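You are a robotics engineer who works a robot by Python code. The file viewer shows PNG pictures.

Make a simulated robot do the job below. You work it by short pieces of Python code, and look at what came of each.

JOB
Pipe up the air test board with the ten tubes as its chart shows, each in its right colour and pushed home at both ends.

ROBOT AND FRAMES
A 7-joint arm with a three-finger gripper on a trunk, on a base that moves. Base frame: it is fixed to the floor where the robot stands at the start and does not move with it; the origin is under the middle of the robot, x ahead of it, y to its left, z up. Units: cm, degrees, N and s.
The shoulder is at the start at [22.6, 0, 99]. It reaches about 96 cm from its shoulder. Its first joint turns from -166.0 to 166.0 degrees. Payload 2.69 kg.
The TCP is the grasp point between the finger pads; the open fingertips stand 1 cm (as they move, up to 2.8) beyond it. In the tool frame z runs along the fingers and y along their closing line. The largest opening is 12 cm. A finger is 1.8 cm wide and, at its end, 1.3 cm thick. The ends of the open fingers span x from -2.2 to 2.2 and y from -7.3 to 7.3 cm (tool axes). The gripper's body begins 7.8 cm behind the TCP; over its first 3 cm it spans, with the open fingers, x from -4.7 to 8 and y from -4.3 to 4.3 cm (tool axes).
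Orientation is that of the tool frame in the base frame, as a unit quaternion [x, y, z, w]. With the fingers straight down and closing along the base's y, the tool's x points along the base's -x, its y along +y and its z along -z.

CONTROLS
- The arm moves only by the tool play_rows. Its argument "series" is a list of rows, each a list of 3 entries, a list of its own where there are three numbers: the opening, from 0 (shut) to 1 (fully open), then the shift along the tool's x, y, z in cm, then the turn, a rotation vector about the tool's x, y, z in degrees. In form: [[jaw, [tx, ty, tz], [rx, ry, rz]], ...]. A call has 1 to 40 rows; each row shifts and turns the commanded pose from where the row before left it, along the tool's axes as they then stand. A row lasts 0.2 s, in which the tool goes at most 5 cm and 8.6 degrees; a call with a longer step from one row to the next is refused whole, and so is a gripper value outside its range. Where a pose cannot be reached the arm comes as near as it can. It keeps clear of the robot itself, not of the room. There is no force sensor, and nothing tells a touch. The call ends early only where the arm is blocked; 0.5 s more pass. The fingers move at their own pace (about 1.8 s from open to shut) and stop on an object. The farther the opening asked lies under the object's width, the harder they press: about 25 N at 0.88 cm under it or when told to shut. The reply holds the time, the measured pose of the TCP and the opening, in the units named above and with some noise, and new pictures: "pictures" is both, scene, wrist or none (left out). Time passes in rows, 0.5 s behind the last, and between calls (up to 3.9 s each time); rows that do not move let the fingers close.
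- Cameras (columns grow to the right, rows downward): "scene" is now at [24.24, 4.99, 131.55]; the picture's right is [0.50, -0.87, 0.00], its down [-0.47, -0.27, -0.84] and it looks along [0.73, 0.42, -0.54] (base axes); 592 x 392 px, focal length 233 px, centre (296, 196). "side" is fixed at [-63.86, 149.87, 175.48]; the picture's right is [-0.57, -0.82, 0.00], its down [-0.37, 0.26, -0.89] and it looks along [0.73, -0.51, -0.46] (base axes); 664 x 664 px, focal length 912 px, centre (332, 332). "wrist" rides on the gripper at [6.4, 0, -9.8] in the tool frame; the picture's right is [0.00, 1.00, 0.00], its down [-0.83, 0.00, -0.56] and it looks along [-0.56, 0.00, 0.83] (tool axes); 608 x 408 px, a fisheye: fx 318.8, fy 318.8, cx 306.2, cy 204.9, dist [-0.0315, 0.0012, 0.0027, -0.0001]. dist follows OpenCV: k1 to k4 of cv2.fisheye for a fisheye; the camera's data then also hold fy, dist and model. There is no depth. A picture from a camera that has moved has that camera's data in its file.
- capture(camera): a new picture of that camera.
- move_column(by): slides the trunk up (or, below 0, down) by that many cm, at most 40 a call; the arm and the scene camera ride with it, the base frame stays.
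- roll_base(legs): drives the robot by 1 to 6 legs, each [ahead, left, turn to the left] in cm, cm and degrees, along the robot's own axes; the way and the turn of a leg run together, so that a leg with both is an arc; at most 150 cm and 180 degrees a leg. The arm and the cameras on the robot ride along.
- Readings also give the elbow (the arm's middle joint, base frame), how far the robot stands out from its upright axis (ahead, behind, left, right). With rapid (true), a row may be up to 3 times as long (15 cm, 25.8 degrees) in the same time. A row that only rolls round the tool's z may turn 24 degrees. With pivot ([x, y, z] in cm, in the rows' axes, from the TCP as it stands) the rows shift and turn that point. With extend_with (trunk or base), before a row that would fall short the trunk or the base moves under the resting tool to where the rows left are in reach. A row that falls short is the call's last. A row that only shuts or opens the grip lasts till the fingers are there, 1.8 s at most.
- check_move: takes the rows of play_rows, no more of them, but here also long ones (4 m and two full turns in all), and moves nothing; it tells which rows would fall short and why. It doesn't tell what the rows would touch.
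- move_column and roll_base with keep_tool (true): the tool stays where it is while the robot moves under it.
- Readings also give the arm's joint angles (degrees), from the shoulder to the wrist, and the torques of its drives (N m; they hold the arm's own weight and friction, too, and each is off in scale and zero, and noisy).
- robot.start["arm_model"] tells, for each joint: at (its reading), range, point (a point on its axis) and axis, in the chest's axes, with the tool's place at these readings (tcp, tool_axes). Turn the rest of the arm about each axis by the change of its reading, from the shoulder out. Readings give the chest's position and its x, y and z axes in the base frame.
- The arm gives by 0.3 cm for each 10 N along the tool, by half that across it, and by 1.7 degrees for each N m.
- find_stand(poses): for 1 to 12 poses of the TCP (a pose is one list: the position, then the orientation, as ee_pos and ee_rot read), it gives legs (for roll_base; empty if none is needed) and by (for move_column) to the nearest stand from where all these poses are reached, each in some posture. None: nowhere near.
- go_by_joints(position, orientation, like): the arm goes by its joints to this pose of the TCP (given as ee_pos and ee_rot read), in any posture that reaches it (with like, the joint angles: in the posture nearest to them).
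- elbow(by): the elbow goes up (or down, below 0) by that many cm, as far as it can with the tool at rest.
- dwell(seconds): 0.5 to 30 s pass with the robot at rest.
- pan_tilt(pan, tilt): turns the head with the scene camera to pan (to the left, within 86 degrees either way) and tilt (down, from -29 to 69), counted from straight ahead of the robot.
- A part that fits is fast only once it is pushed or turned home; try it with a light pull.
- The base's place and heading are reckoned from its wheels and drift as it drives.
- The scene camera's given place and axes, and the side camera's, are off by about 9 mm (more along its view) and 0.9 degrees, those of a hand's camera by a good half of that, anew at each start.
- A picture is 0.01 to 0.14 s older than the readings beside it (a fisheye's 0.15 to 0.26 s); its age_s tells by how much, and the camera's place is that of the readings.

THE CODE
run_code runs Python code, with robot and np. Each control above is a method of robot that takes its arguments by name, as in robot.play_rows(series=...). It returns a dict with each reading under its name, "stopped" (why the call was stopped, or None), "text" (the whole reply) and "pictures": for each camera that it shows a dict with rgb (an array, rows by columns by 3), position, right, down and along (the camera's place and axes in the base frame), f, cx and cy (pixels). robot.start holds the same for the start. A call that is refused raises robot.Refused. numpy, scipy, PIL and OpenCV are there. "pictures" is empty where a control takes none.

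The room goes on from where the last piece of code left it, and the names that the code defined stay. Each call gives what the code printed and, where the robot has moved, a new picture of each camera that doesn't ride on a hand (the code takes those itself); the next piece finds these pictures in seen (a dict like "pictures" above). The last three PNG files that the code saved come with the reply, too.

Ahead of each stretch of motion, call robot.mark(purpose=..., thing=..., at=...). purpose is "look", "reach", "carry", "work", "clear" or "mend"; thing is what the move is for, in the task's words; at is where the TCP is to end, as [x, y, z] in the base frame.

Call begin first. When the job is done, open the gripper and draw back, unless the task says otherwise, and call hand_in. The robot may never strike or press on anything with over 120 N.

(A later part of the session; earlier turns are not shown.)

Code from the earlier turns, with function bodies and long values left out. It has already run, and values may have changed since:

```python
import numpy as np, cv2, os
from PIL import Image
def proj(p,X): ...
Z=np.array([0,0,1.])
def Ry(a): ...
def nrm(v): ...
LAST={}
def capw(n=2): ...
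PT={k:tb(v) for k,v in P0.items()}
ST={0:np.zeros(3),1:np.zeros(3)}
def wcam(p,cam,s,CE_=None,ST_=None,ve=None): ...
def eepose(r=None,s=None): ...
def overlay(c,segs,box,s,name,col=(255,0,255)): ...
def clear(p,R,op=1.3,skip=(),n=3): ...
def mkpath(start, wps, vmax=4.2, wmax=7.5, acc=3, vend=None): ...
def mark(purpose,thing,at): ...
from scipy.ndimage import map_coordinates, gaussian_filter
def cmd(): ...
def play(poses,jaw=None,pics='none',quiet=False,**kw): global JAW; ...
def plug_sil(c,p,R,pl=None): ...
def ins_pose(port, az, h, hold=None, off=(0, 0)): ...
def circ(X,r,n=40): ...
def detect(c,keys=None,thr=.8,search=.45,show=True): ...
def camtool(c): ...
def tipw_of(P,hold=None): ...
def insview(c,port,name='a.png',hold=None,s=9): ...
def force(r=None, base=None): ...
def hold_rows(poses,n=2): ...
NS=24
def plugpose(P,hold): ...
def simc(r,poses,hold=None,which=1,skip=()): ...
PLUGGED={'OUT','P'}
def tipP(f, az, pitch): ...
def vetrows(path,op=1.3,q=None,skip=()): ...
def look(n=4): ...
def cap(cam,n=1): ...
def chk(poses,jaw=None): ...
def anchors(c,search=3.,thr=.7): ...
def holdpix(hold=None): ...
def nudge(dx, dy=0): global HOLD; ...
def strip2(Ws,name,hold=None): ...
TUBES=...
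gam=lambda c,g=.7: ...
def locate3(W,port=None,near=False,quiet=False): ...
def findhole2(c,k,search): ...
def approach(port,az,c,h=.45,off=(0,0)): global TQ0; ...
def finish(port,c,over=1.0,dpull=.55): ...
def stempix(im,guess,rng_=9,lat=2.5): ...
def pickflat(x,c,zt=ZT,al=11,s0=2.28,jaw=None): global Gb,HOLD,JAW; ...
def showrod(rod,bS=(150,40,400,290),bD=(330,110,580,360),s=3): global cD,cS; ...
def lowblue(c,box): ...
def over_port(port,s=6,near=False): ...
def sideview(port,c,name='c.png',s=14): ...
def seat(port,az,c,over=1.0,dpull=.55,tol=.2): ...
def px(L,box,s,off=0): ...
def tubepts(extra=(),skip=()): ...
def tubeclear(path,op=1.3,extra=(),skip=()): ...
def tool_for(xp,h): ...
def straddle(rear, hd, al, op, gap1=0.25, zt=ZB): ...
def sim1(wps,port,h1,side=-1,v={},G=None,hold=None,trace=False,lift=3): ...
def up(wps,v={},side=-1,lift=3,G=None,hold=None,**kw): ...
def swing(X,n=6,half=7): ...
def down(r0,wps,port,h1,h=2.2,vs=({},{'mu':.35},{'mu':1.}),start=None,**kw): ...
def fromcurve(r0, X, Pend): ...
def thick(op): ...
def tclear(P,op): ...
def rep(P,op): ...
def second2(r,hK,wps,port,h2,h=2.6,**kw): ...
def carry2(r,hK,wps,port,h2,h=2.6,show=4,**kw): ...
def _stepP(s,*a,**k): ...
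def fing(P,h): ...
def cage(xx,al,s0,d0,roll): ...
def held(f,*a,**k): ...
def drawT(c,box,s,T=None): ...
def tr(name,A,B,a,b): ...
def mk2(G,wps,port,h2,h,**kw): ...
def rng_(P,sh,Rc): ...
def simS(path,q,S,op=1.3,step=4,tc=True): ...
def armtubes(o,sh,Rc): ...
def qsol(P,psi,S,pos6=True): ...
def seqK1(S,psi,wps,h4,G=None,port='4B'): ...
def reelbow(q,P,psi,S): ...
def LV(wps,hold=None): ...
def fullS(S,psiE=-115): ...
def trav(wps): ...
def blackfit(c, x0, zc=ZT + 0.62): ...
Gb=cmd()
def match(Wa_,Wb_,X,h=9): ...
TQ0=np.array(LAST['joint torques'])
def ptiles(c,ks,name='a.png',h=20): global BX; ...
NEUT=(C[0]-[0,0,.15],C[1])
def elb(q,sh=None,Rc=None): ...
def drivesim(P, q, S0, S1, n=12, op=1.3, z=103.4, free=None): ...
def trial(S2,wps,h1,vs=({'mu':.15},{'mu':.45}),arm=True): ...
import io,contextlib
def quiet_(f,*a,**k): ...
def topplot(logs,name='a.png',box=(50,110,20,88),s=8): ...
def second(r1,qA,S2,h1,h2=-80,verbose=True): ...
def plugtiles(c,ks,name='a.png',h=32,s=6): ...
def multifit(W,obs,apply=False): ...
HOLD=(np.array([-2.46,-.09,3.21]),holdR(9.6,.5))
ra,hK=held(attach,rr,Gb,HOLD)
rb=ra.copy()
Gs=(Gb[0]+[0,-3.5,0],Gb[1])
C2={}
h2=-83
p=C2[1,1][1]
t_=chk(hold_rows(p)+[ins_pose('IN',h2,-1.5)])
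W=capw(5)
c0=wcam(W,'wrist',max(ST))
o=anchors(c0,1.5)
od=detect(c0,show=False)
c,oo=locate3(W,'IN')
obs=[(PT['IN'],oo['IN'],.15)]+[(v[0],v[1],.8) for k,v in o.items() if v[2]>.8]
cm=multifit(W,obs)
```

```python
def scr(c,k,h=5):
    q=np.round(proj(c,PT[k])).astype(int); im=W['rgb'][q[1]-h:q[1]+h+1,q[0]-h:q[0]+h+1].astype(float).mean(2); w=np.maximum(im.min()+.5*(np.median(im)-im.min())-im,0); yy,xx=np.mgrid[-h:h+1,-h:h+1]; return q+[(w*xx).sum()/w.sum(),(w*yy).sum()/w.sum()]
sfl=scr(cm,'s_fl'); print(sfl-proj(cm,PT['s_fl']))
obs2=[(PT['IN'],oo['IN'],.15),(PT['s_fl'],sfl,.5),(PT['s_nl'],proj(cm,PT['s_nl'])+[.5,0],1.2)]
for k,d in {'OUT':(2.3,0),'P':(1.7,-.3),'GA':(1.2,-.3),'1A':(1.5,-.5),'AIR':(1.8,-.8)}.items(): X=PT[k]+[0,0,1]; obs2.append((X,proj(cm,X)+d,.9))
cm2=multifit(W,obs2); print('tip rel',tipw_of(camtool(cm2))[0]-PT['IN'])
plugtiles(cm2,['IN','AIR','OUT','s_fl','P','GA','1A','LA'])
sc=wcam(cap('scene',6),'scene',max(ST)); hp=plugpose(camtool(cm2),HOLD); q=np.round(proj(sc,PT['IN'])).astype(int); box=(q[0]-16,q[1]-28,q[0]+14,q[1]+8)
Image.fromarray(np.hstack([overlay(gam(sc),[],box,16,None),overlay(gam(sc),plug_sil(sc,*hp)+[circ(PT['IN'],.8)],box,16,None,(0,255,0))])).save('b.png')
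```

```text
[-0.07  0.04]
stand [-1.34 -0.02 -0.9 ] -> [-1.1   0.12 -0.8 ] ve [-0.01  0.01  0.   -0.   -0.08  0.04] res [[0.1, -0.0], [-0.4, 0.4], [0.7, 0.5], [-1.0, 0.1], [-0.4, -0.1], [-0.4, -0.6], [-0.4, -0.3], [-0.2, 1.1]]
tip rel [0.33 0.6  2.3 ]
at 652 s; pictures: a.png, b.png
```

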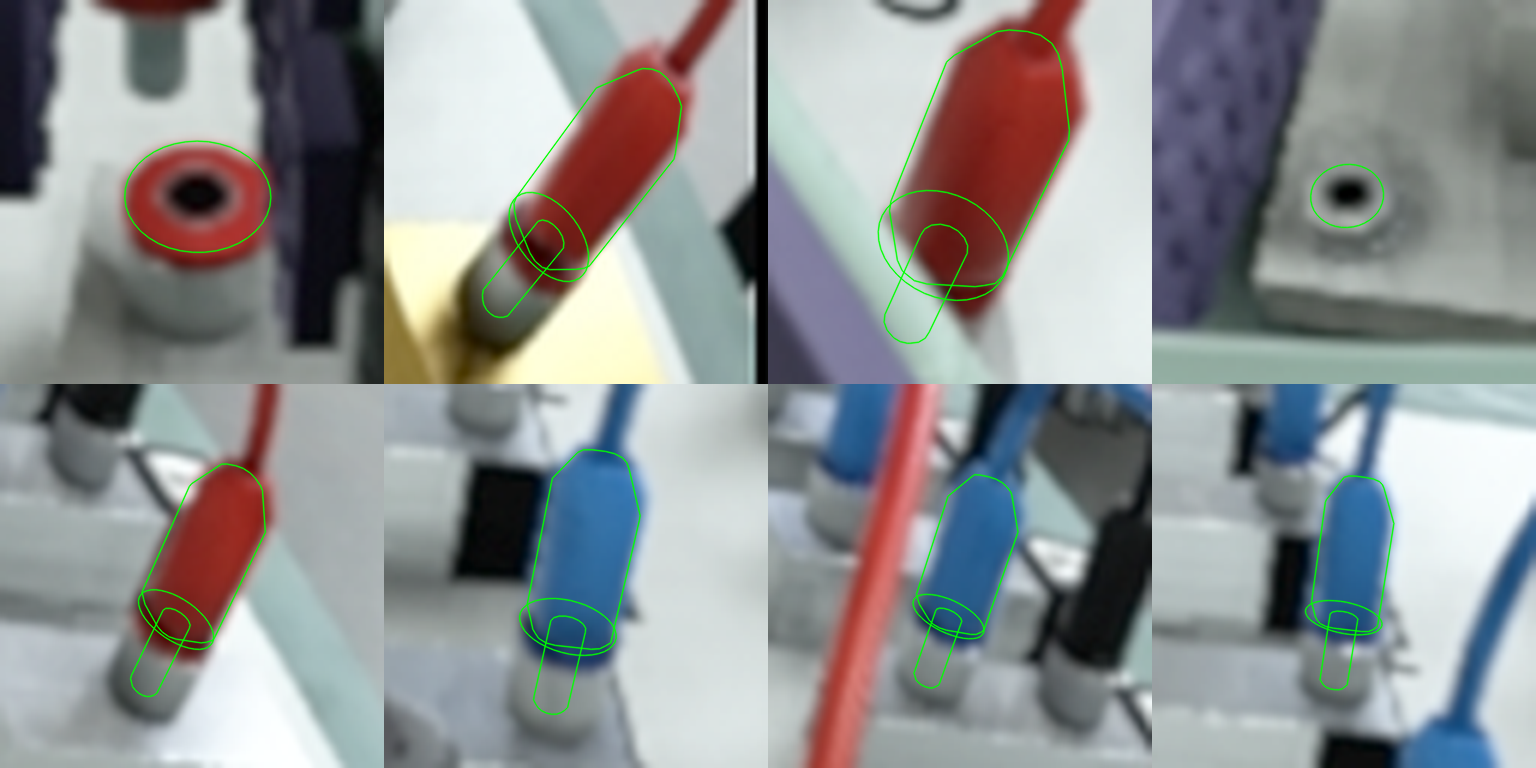

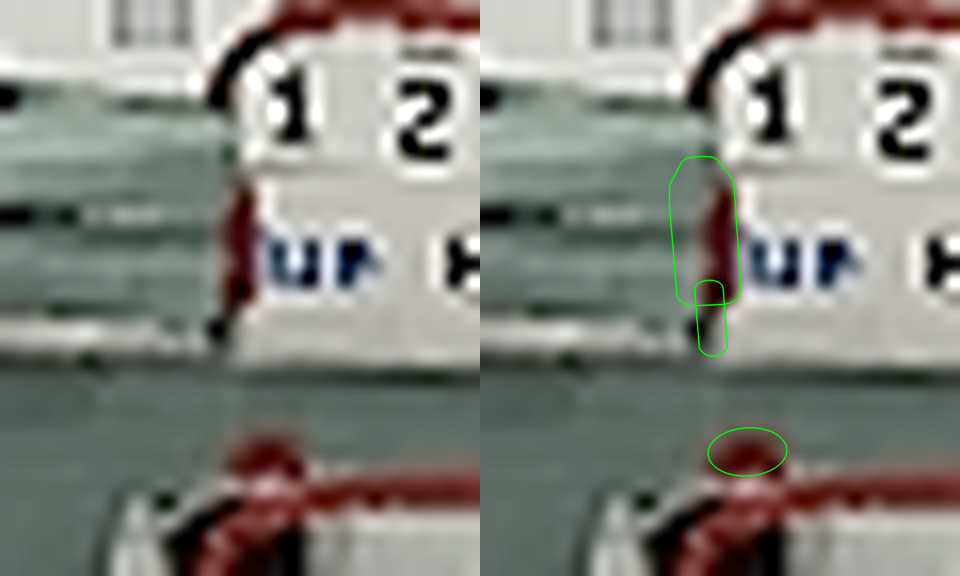

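```python
cm2=multifit(W,obs2,apply=True); nudge(-.15,.25)
mark('work','red tube end into IN',ins_pose('IN',h2,-1.5)[0])
W,c,ok=approach('IN',h2,cm2); print(ok,eepose()[0]-cmd()[0])
W=capw(5); c,oo=locate3(W,'IN',near=True); h=findhole2(c,'IN',.3); print(h); sfl=scr(c,'s_fl'); print(sfl-proj(c,PT['s_fl']))
cm=multifit(W,[(PT['IN'],h[0],.15),(PT['s_fl'],sfl,.5)]); insview(gam(cm),'IN','a.png',s=6)
ob=stempix(W['rgb'],holdpix()['front'],4); print('stem seen minus model',{k:ob[k]-holdpix()[k] for k in ob})
sc=wcam(cap('scene',6),'scene',max(ST)); hp=plugpose(camtool(cm),HOLD); q=np.round(proj(sc,PT['IN'])).astype(int); box=(q[0]-16,q[1]-28,q[0]+14,q[1]+8)
Image.fromarray(np.hstack([overlay(gam(sc),[],box,16,None),overlay(gam(sc),plug_sil(sc,*hp)+[circ(PT['IN'],.8)],box,16,None,(0,255,0))])).save('b.png'); sideview('IN',cm)
```

```text
stand [-1.34 -0.02 -0.9 ] -> [-1.1   0.12 -0.8 ] ve [-0.01  0.01  0.   -0.   -0.08  0.04] res [[0.1, -0.0], [-0.4, 0.4], [0.7, 0.5], [-1.0, 0.1], [-0.4, -0.1], [-0.4, -0.6], [-0.4, -0.3], [-0.2, 1.1]]
home clearance [(0.28, 'pair', 'IN'), (0.85, 'pair', 'knob'), (1.72, 'pair', 'reg')]
no marks seen
  IN ncc 0.96 [0.05 0.05]
seen ['IN'] corr [ 0.05 -0.03  0.    0.01  0.02 -0.  ] res 0.00
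tip rel IN [-0.03 -0.16  0.5 ] axis [ 0.  0. -1.]
True [0.07 0.23 0.08]
no marks seen
  IN ncc 0.96 [0.05 0.05]
seen ['IN'] corr [ 0.05 -0.03  0.    0.01  0.02 -0.  ] res 0.00
(array([307.73, 230.35]), 0.9569380879402161, array([0., 0., 0.]))
[ 0.48 -0.22]
stand [-1.1   0.12 -0.8 ] -> [-1.16  0.12 -0.82] ve [ 0.   -0.03 -0.03  0.02 -0.01  0.02] res [[0.0, -0.0], [-0.3, 0.1]]
tip rel IN [-0.03 -0.14  0.53] axis [ 0.  0. -1.]
stem seen minus model {'front': array([-0.12,  0.  ]), 'tip': array([-0.11,  0.78])}
at 654 s; pictures: scene, side, a.png, b.png, c.png
```

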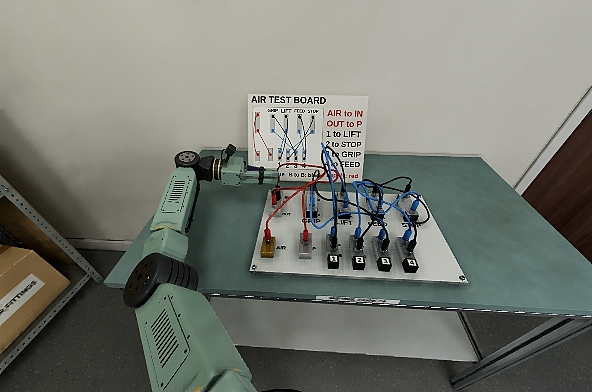

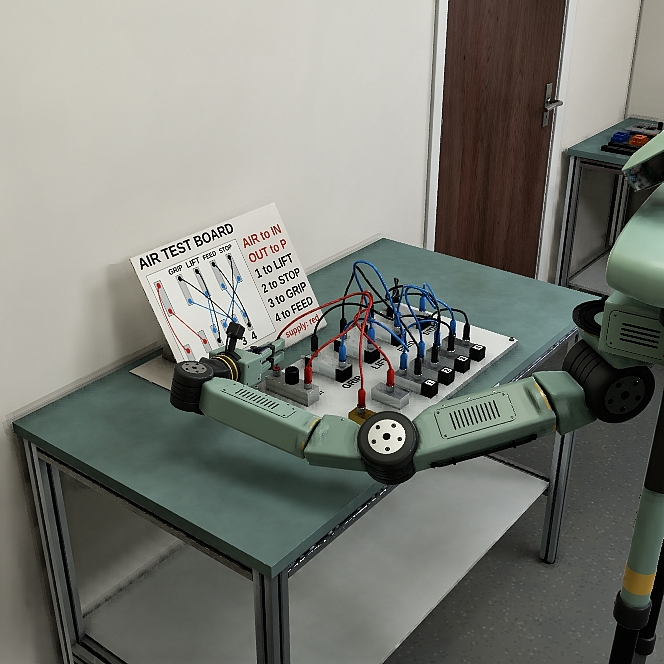

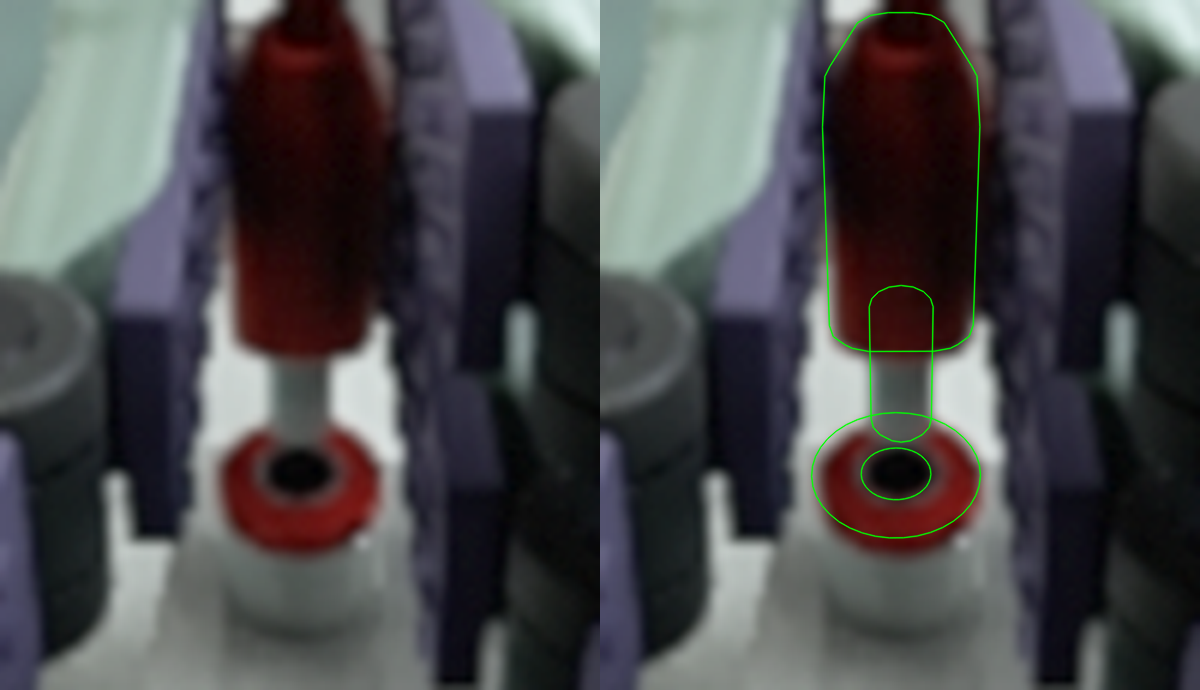

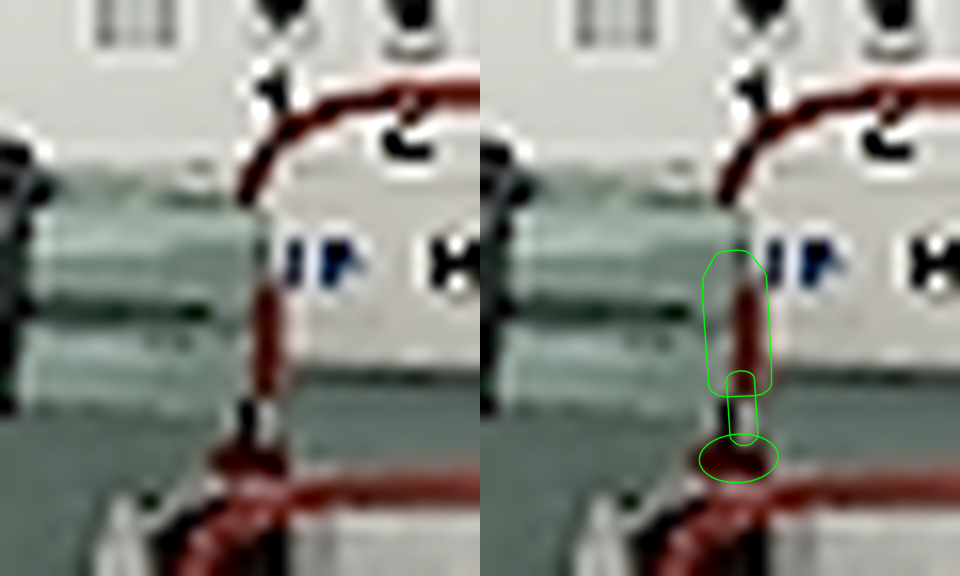

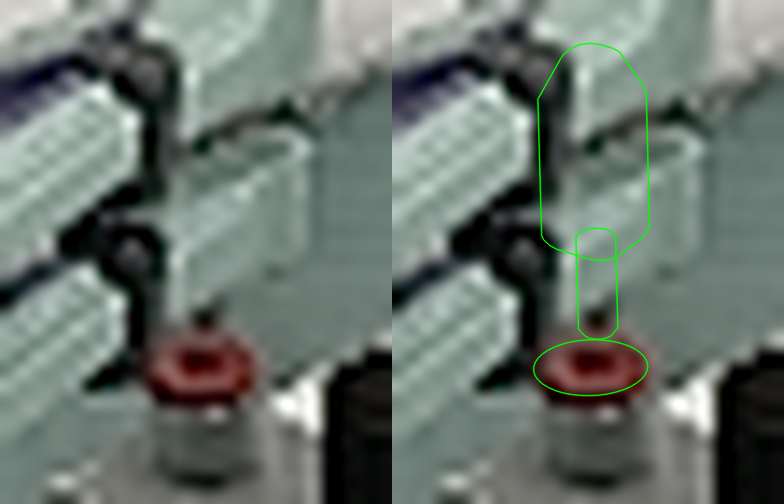

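```python
finish('IN',cm,over=1.0,dpull=.30)
```

```text
entered: F [-0.98  1.83  3.35]
pushed: F [ 2.39  0.65 18.97] ee z 90.49 err [0.06 0.14 0.95]
no marks seen
tip rel [ 0.06 -0.03 -1.63]
pull: up 1.21 F [ 0.64  2.65 -3.46] ee z 90.66
at 657 s; pictures: scene, side, b.png
```

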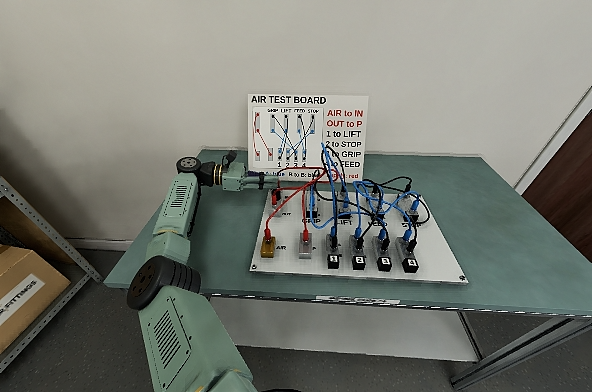

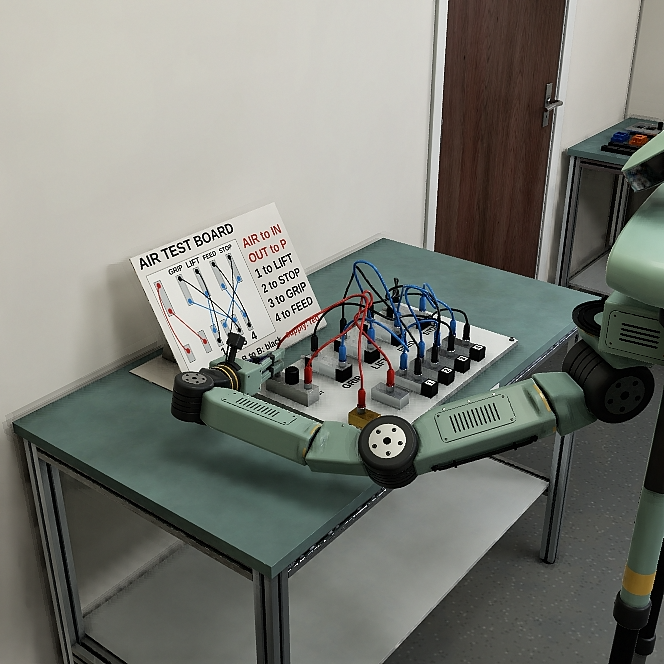

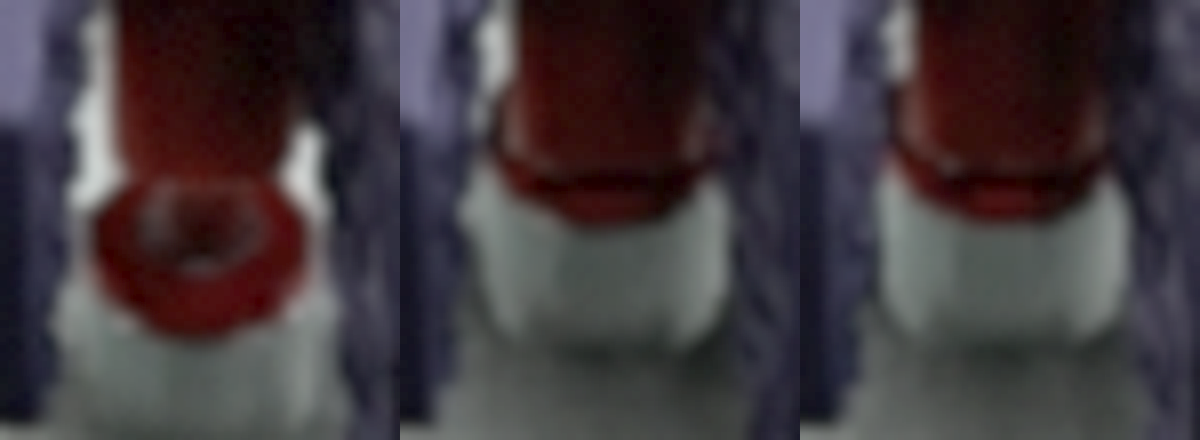

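```python
W0=capw(3); C=cmd(); play(hold_rows([(C[0]+[0,0,.2],C[1])],1),quiet=True); print('F',force(base=TQ0),'ee z',eepose()[0][2]); W1=capw(3); strip2([W0,W1],'b.png')
```

```text
F [-0.96  0.81 -9.94] ee z 90.68
at 657 s; pictures: scene, side, b.png
```

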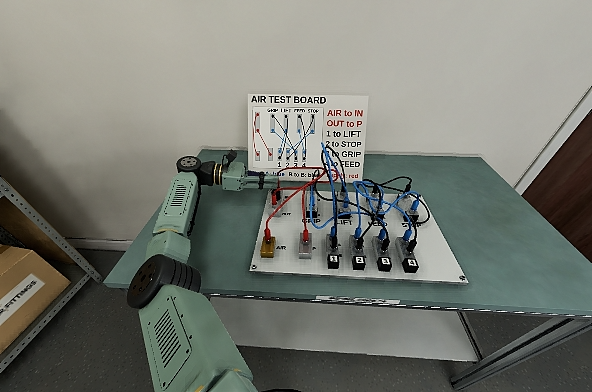

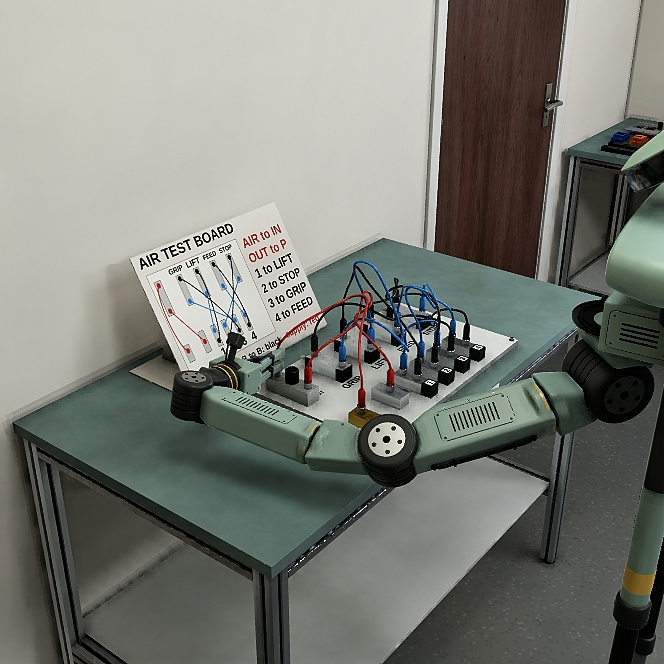

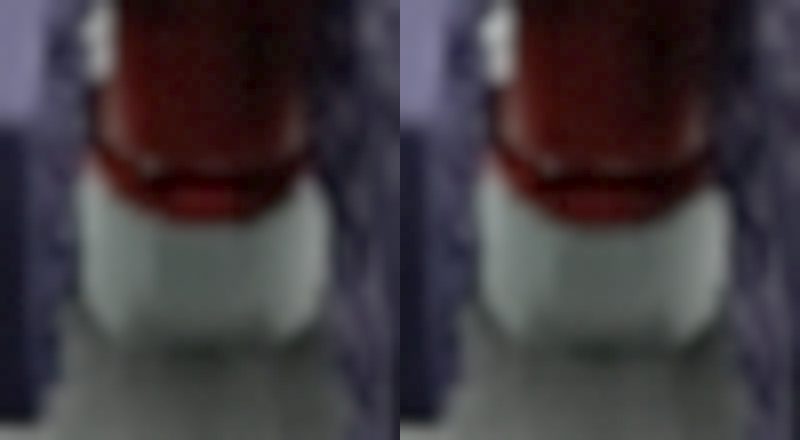

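```python
PLUGGED.add('IN'); N=NEUT
TUBES['R2']=np.vstack([C2[1,1][0].p1,C2[1,1][0].pts()[:NS+1]])
for op in(1.3,2.05,2.3): print(op,clear(*N,op=op,n=4))
for wps in [[tipP([84,58,95],-75,15),tipP([72,64,104],-55,25)],[tipP([84,58,95],-72,15),tipP([68,60,108],-45,35)]]:
    p=mkpath(N,[(N[0]+[0,3,1.0],N[1])]+wps,wmax=7.8); jaw=np.interp(np.arange(len(p)),[0,3,len(p)-1],[.17,.17,1.0]); o=vetrows(p,2.05); print([clear(*P,op=12*j)[0] for P,j in zip(p,jaw)][::2]); tubeclear(p,12)
```

```text
1.3 [(-0.22, 'single', 'INplug'), (0.17, 'pair', 'IN'), (0.72, 'pair', 'knob'), (1.62, 'pair', 'reg')]
2.05 [(0.15, 'single', 'INplug'), (0.34, 'pair', 'knob'), (0.42, 'pair', 'IN'), (1.61, 'pair', 'reg')]
2.3 [(0.22, 'pair', 'knob'), (0.27, 'single', 'INplug'), (0.53, 'pair', 'IN'), (1.61, 'pair', 'reg')]
  end q [-85.  79.  59.  86.  47.  85.  54.] psi 120 min margin 12.7 max step 10 arm (5.7, 'table') err 0.02
  rows 11 hand ((0.23, 'single', 'INplug'), 0) psi [123, 122, 122, 122, 122, 122, 121, 121, 121, 120, 120]
[(0.22, 'single', 'INplug'), (4.04, 'pair', 'knob'), (10.69, 'pair', 'table'), (14.85, 'pair', 'table'), (18.04, 'pair', 'AIRplug'), (18.34, 'pair', 'AIRplug')]
  tubes {'R1': (4.2, 2, 'pair'), 'GA': (14.8, 2, 'pair'), 'GB': (16.5, 2, 'pair'), 'LA': (20.8, 2, 'pair'), 'LB': (21.0, 2, 'pair'), 'FA': (28.9, 2, 'pair'), 'SA': (29.4, 2, 'pair'), 'FB': (35.7, 2, 'pair'), 'SB': (30.6, 2, 'pair'), 'R2': (7.1, 2, 'pair')}
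  end q [-94.  88.  58. 103.  50.  78.  35.] psi 113 min margin 12.9 max step 16 arm (5.7, 'table') err 0.02
  rows 12 hand ((0.23, 'single', 'INplug'), 0) psi [123, 122, 122, 122, 122, 122, 120, 119, 116, 115, 114, 113]
[(0.23, 'single', 'INplug'), (4.29, 'pair', 'knob'), (10.73, 'pair', 'table'), (13.89, 'pair', 'OUTplug'), (16.2, 'pair', 'AIRplug'), (18.77, 'pair', 'AIRplug')]
  tubes {'R1': (4.4, 2, 'pair'), 'GA': (15.0, 2, 'pair'), 'GB': (16.7, 2, 'pair'), 'LA': (21.0, 2, 'pair'), 'LB': (21.2, 2, 'pair'), 'FA': (29.1, 2, 'pair'), 'SA': (29.6, 2, 'pair'), 'FB': (35.9, 2, 'pair'), 'SB': (30.8, 2, 'pair'), 'R2': (7.2, 2, 'pair')}
at 657 s; pictures: none, as the robot has not moved
```

```python
p=mkpath(N,[(N[0]+[0,3,1.0],N[1]),tipP([83,58,95],-74,10),tipP([67,64,101],-52,6)],wmax=7.8); jaw=np.interp(np.arange(len(p)),[0,3,len(p)-1],[.165,.165,1.0]); o=vetrows(p,2.0); print([clear(*P,op=12*j)[0] for P,j in zip(p,jaw)][::2],elb(o[-1][0])); t_=chk(p,list(jaw)); print(t_)
if 'every row' in t_:
    mark('clear','red tube end in IN',p[-1][0]); play([N,N],[0,.165],quiet=True)
    Wr=capw(3); Image.fromarray(Wr['rgb']).resize((1216,816),Image.BICUBIC).save('b.png'); print(LAST['opening'])
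    if LAST['opening']>1.8:
        play(p,[float(j) for j in jaw]); W,c=look(6); Image.fromarray(gam(c)['rgb']).resize((1520,1020),Image.BICUBIC).save('a.png')
```

```text
end q [-95.  61.  59.  96.  44.  80.  58.] psi 132 min margin 12.8 max step 11 arm (5.7, 'table') err 0.02
  rows 11 hand ((0.22, 'single', 'INplug'), 0) psi [123, 122, 122, 123, 124, 126, 127, 129, 131, 132, 132]
[(0.21, 'single', 'INplug'), (4.56, 'pair', 'knob'), (10.53, 'panel', 'table'), (13.28, 'panel', 'table'), (15.13, 'panel', 'table'), (15.72, 'panel', 'table')] (array([22., 70., 87.]), array([ 51.,  85., 104.]))
every row is in reach
2.02
t 661.3 tcp [ 65.1   66.37 101.42] err [ 0.09 -0.05  0.06] rot err [ 0.06  0.1  -0.08] open 11.97 
   q [-95.1, 61.6, 59.8, 95.7, 42.6, 79.2, 58.7] psi 131 cz 103.39 tq [-0.3, 16.95, -9.81, 4.15, -1.51, -0.82, -0.2]
at 661 s; pictures: scene, side, b.png, a.png
```

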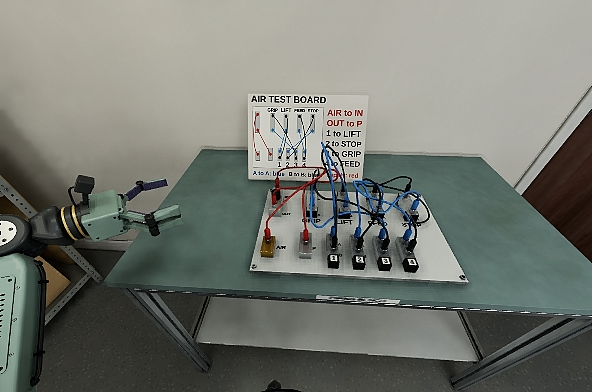

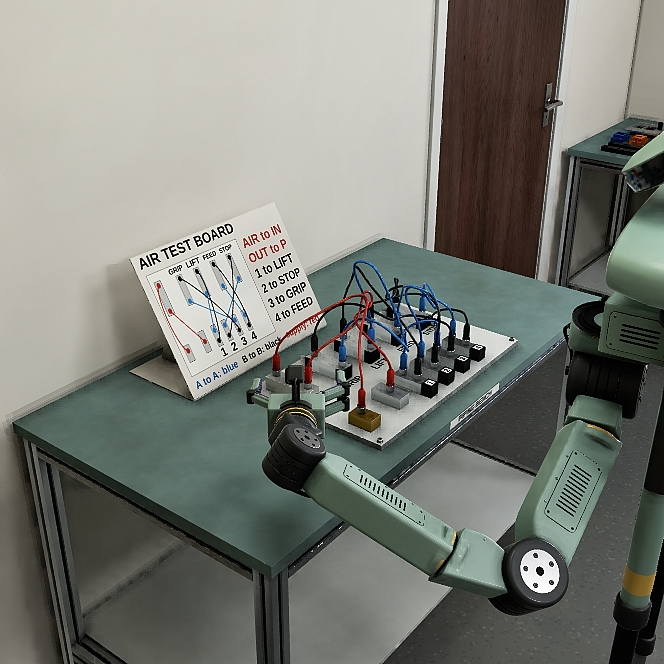

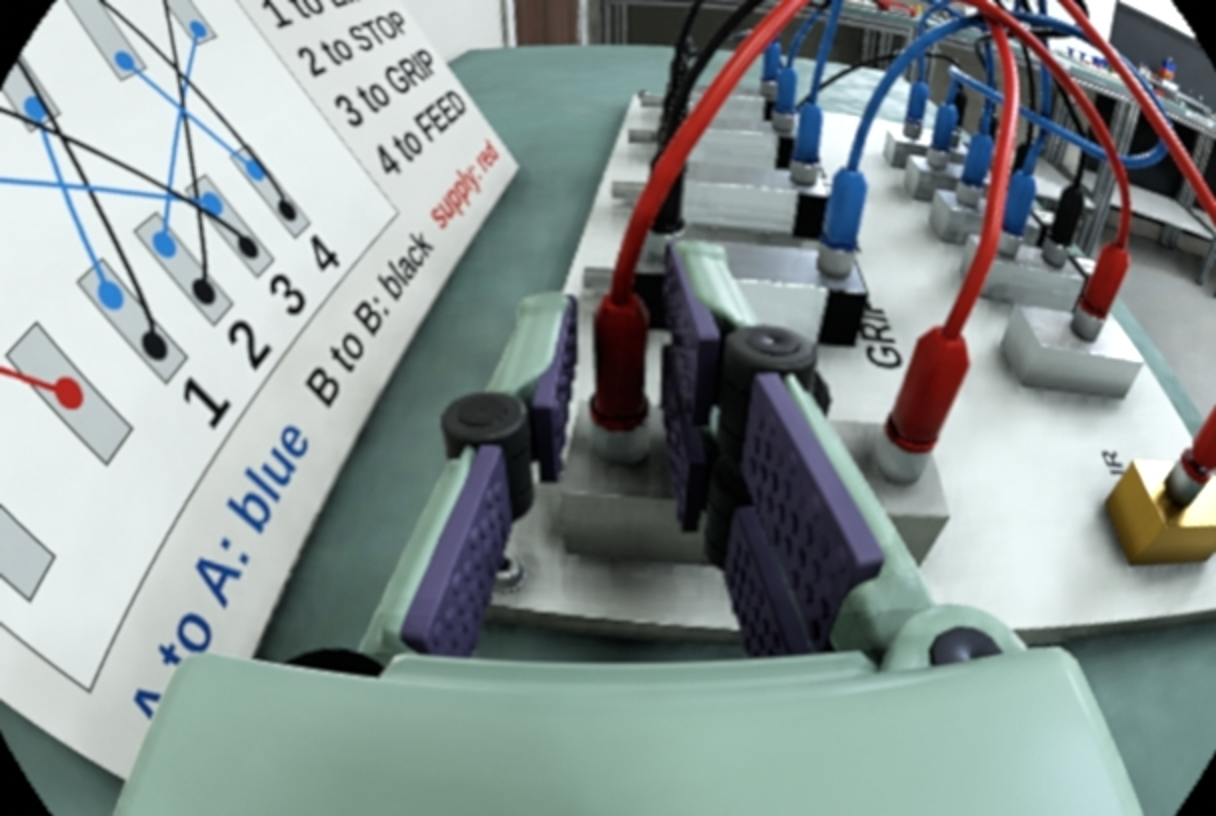

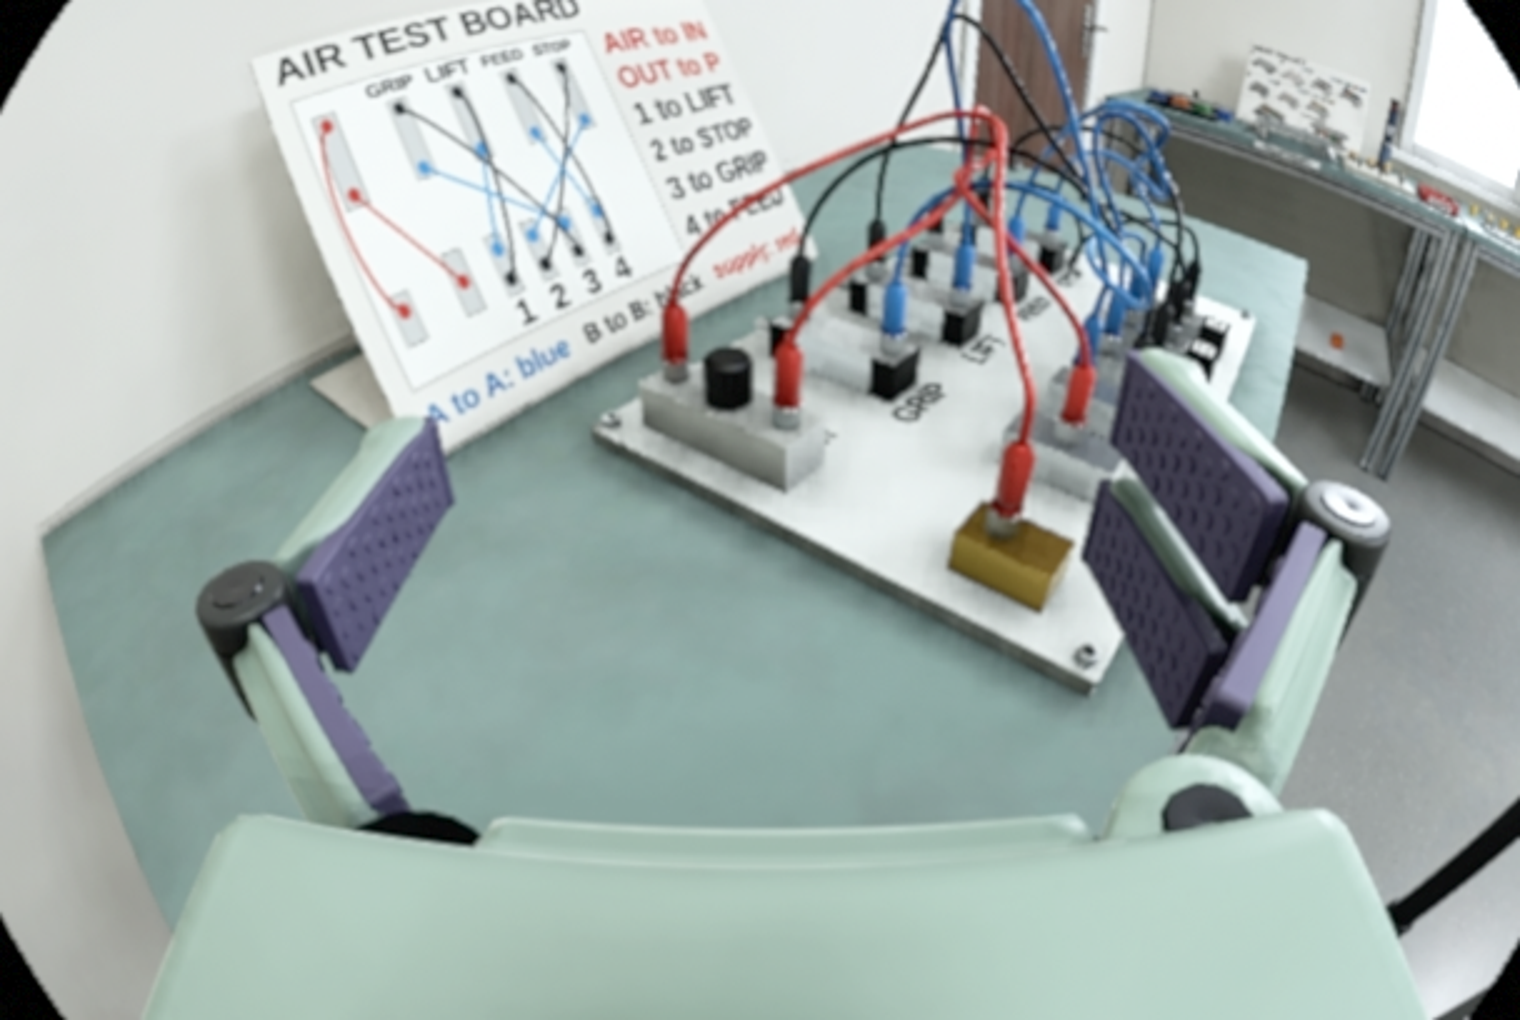

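```python
sc=wcam(cap('scene',10),'scene',max(ST)); sd=wcam(cap('side',10),'side',0)
ks=['AIR','IN','OUT','P','1A','LA','1B','LB','2A','SA','2B','SB','3A','GA','3B','GB','4A','FA','4B','FB']
def sheet(c,name,hw,hh,s):
    ims=[]
    for k in ks:
        q=np.round(proj(c,PT[k]+[0,0,.9])).astype(int); box=(q[0]-hw,q[1]-hh,q[0]+hw,q[1]+hh)
        im=np.array(overlay(gam(c),plug_sil(c,PT[k],Ry(90))[:1],box,s,None,(0,255,0))); cv2.putText(im,k,(4,20),cv2.FONT_HERSHEY_SIMPLEX,.7,(255,255,0),2); ims.append(im)
    Image.fromarray(np.vstack([np.hstack(ims[:10]),np.hstack(ims[10:])])).save(name)
sheet(sd,'a.png',9,20,9); sheet(sc,'b.png',7,13,12)
Image.fromarray(gam(sc)['rgb']).crop((235,85,480,295)).resize((1470,1260),Image.BICUBIC).save('c.png')
```

```text
at 661 s; pictures: a.png, b.png, c.png
```

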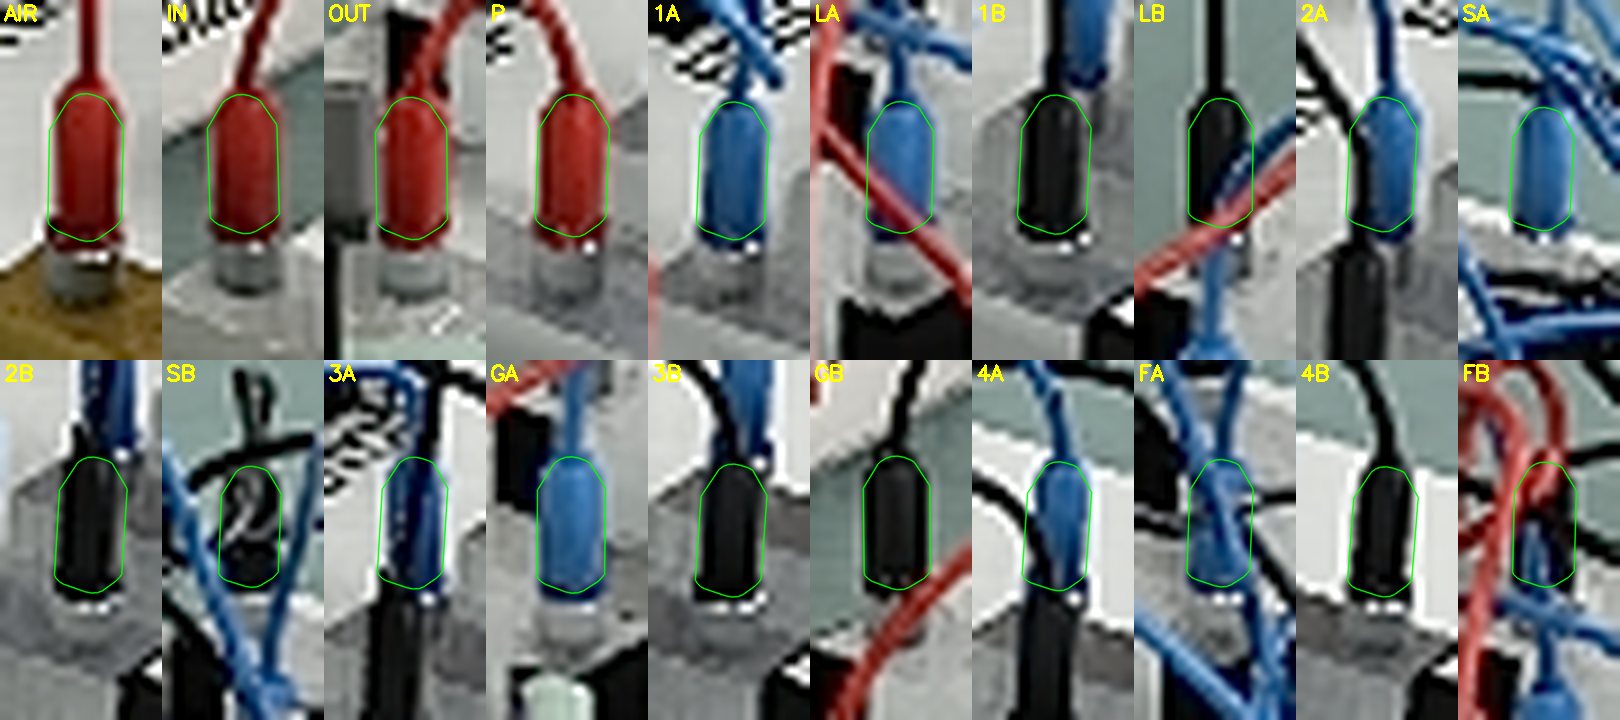

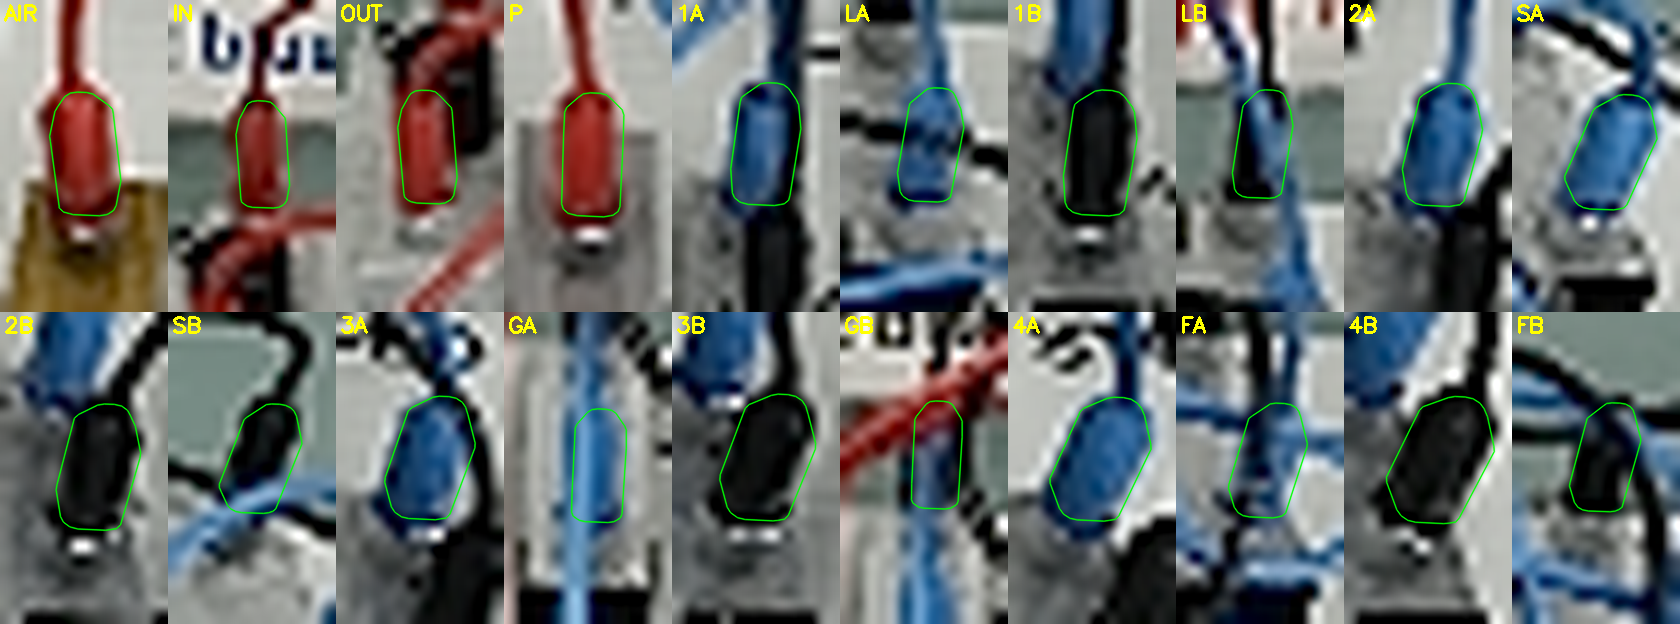

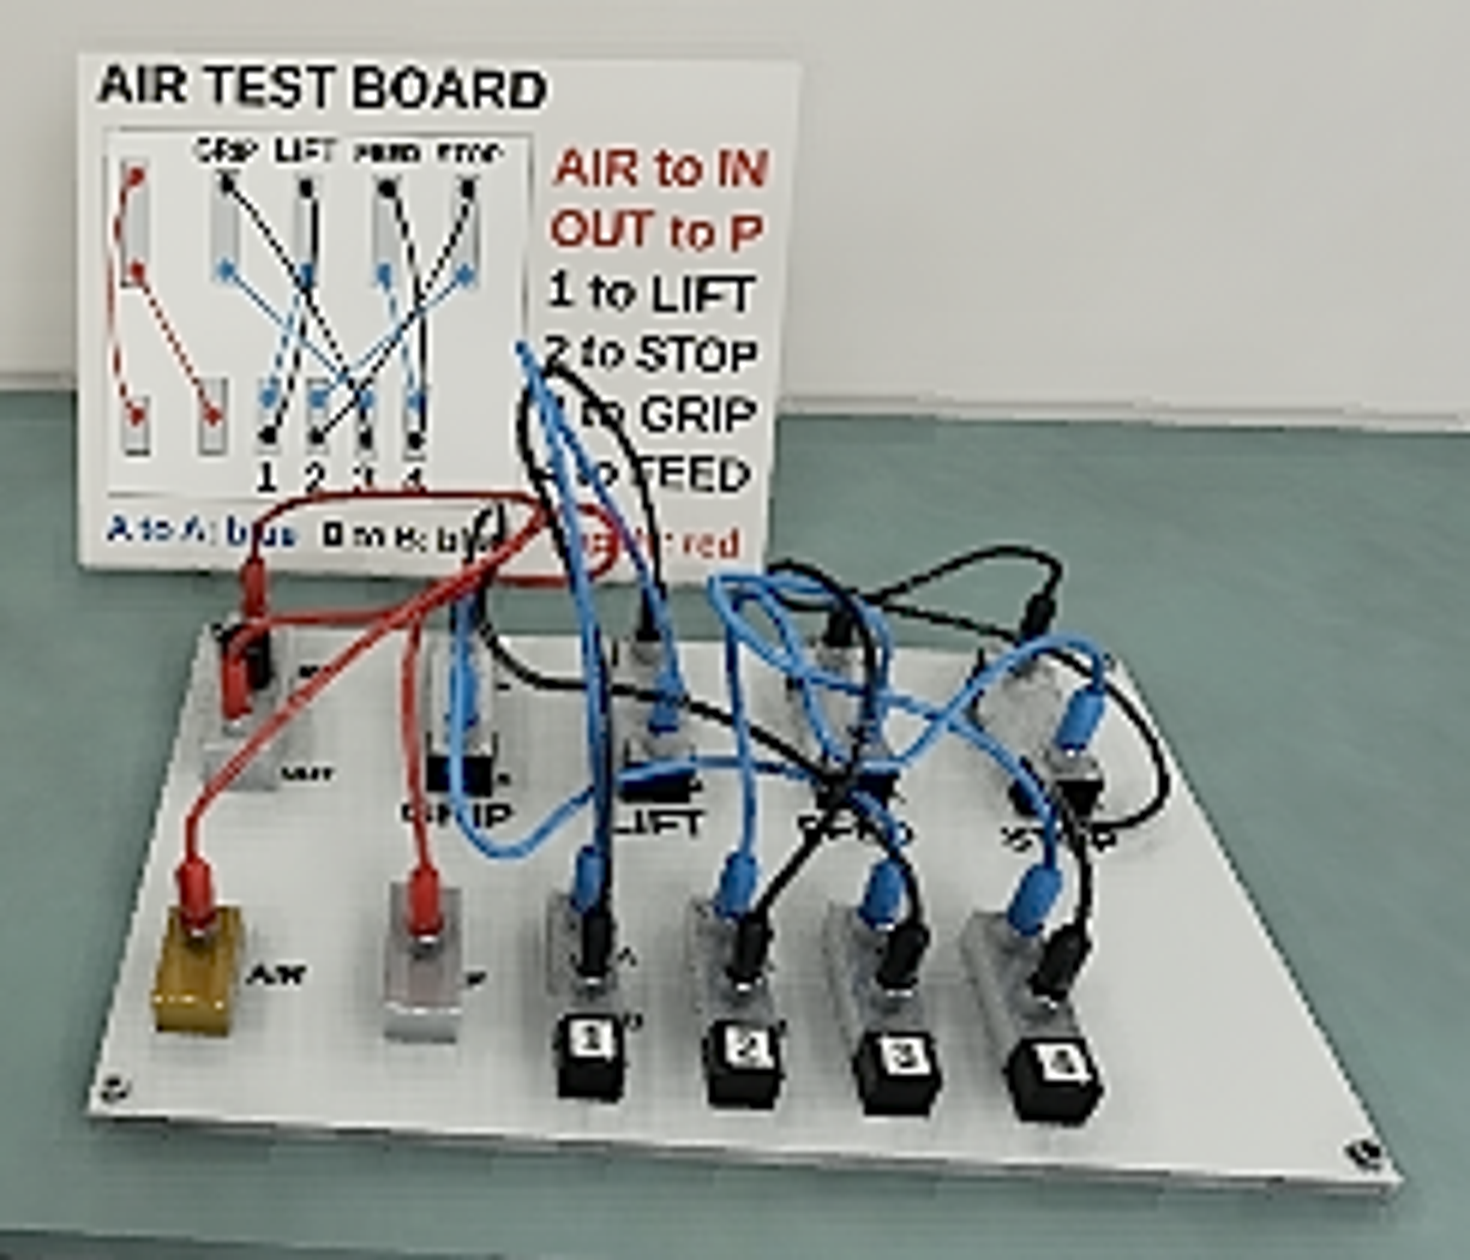

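```python
W=capw(12); c=wcam(W,'wrist',max(ST))
def rectplug(c,k,pp=60,hw=1.6,z0=-2.0,z1=4.0):
    X=PT[k]; d=nrm((c['position']-X)*[1,1,0]); e=np.cross(Z,d); a=np.arange(-hw,hw,1/pp); b=np.arange(z1,z0,-1/pp)
    q=proj(c,X+a[None,:,None]*e+b[:,None,None]*Z); g=gam(c)['rgb'].astype(float)
    im=np.stack([map_coordinates(g[...,j],[q[...,1],q[...,0]],order=3) for j in range(3)],-1).clip(0,255).astype(np.uint8).copy()
    for z in np.arange(-2,4.01,.5): y=int((z1-z)*pp); cv2.line(im,(0,y),(14 if z%1==0 else 7,y),(0,255,0),1)
    v=c['position']-X; cv2.putText(im,'%s %.0f'%(k,np.degrees(np.arctan2(v[2],np.hypot(*v[:2])))),(18,18),cv2.FONT_HERSHEY_SIMPLEX,.55,(255,255,0),2); return im
cr=wcam(Wr,'wrist',max(ST))
Image.fromarray(np.vstack([np.hstack([rectplug(cc,k,pp=80) for k in('AIR','P','OUT','IN','GA','1B')]) for cc in(c,cr,sd)])).save('a.png')
Image.fromarray(gam(c)['rgb']).crop((370,140,460,250)).resize((1080,1320),Image.BICUBIC).save('b.png')
```

```text
at 661 s; pictures: a.png, b.png
```

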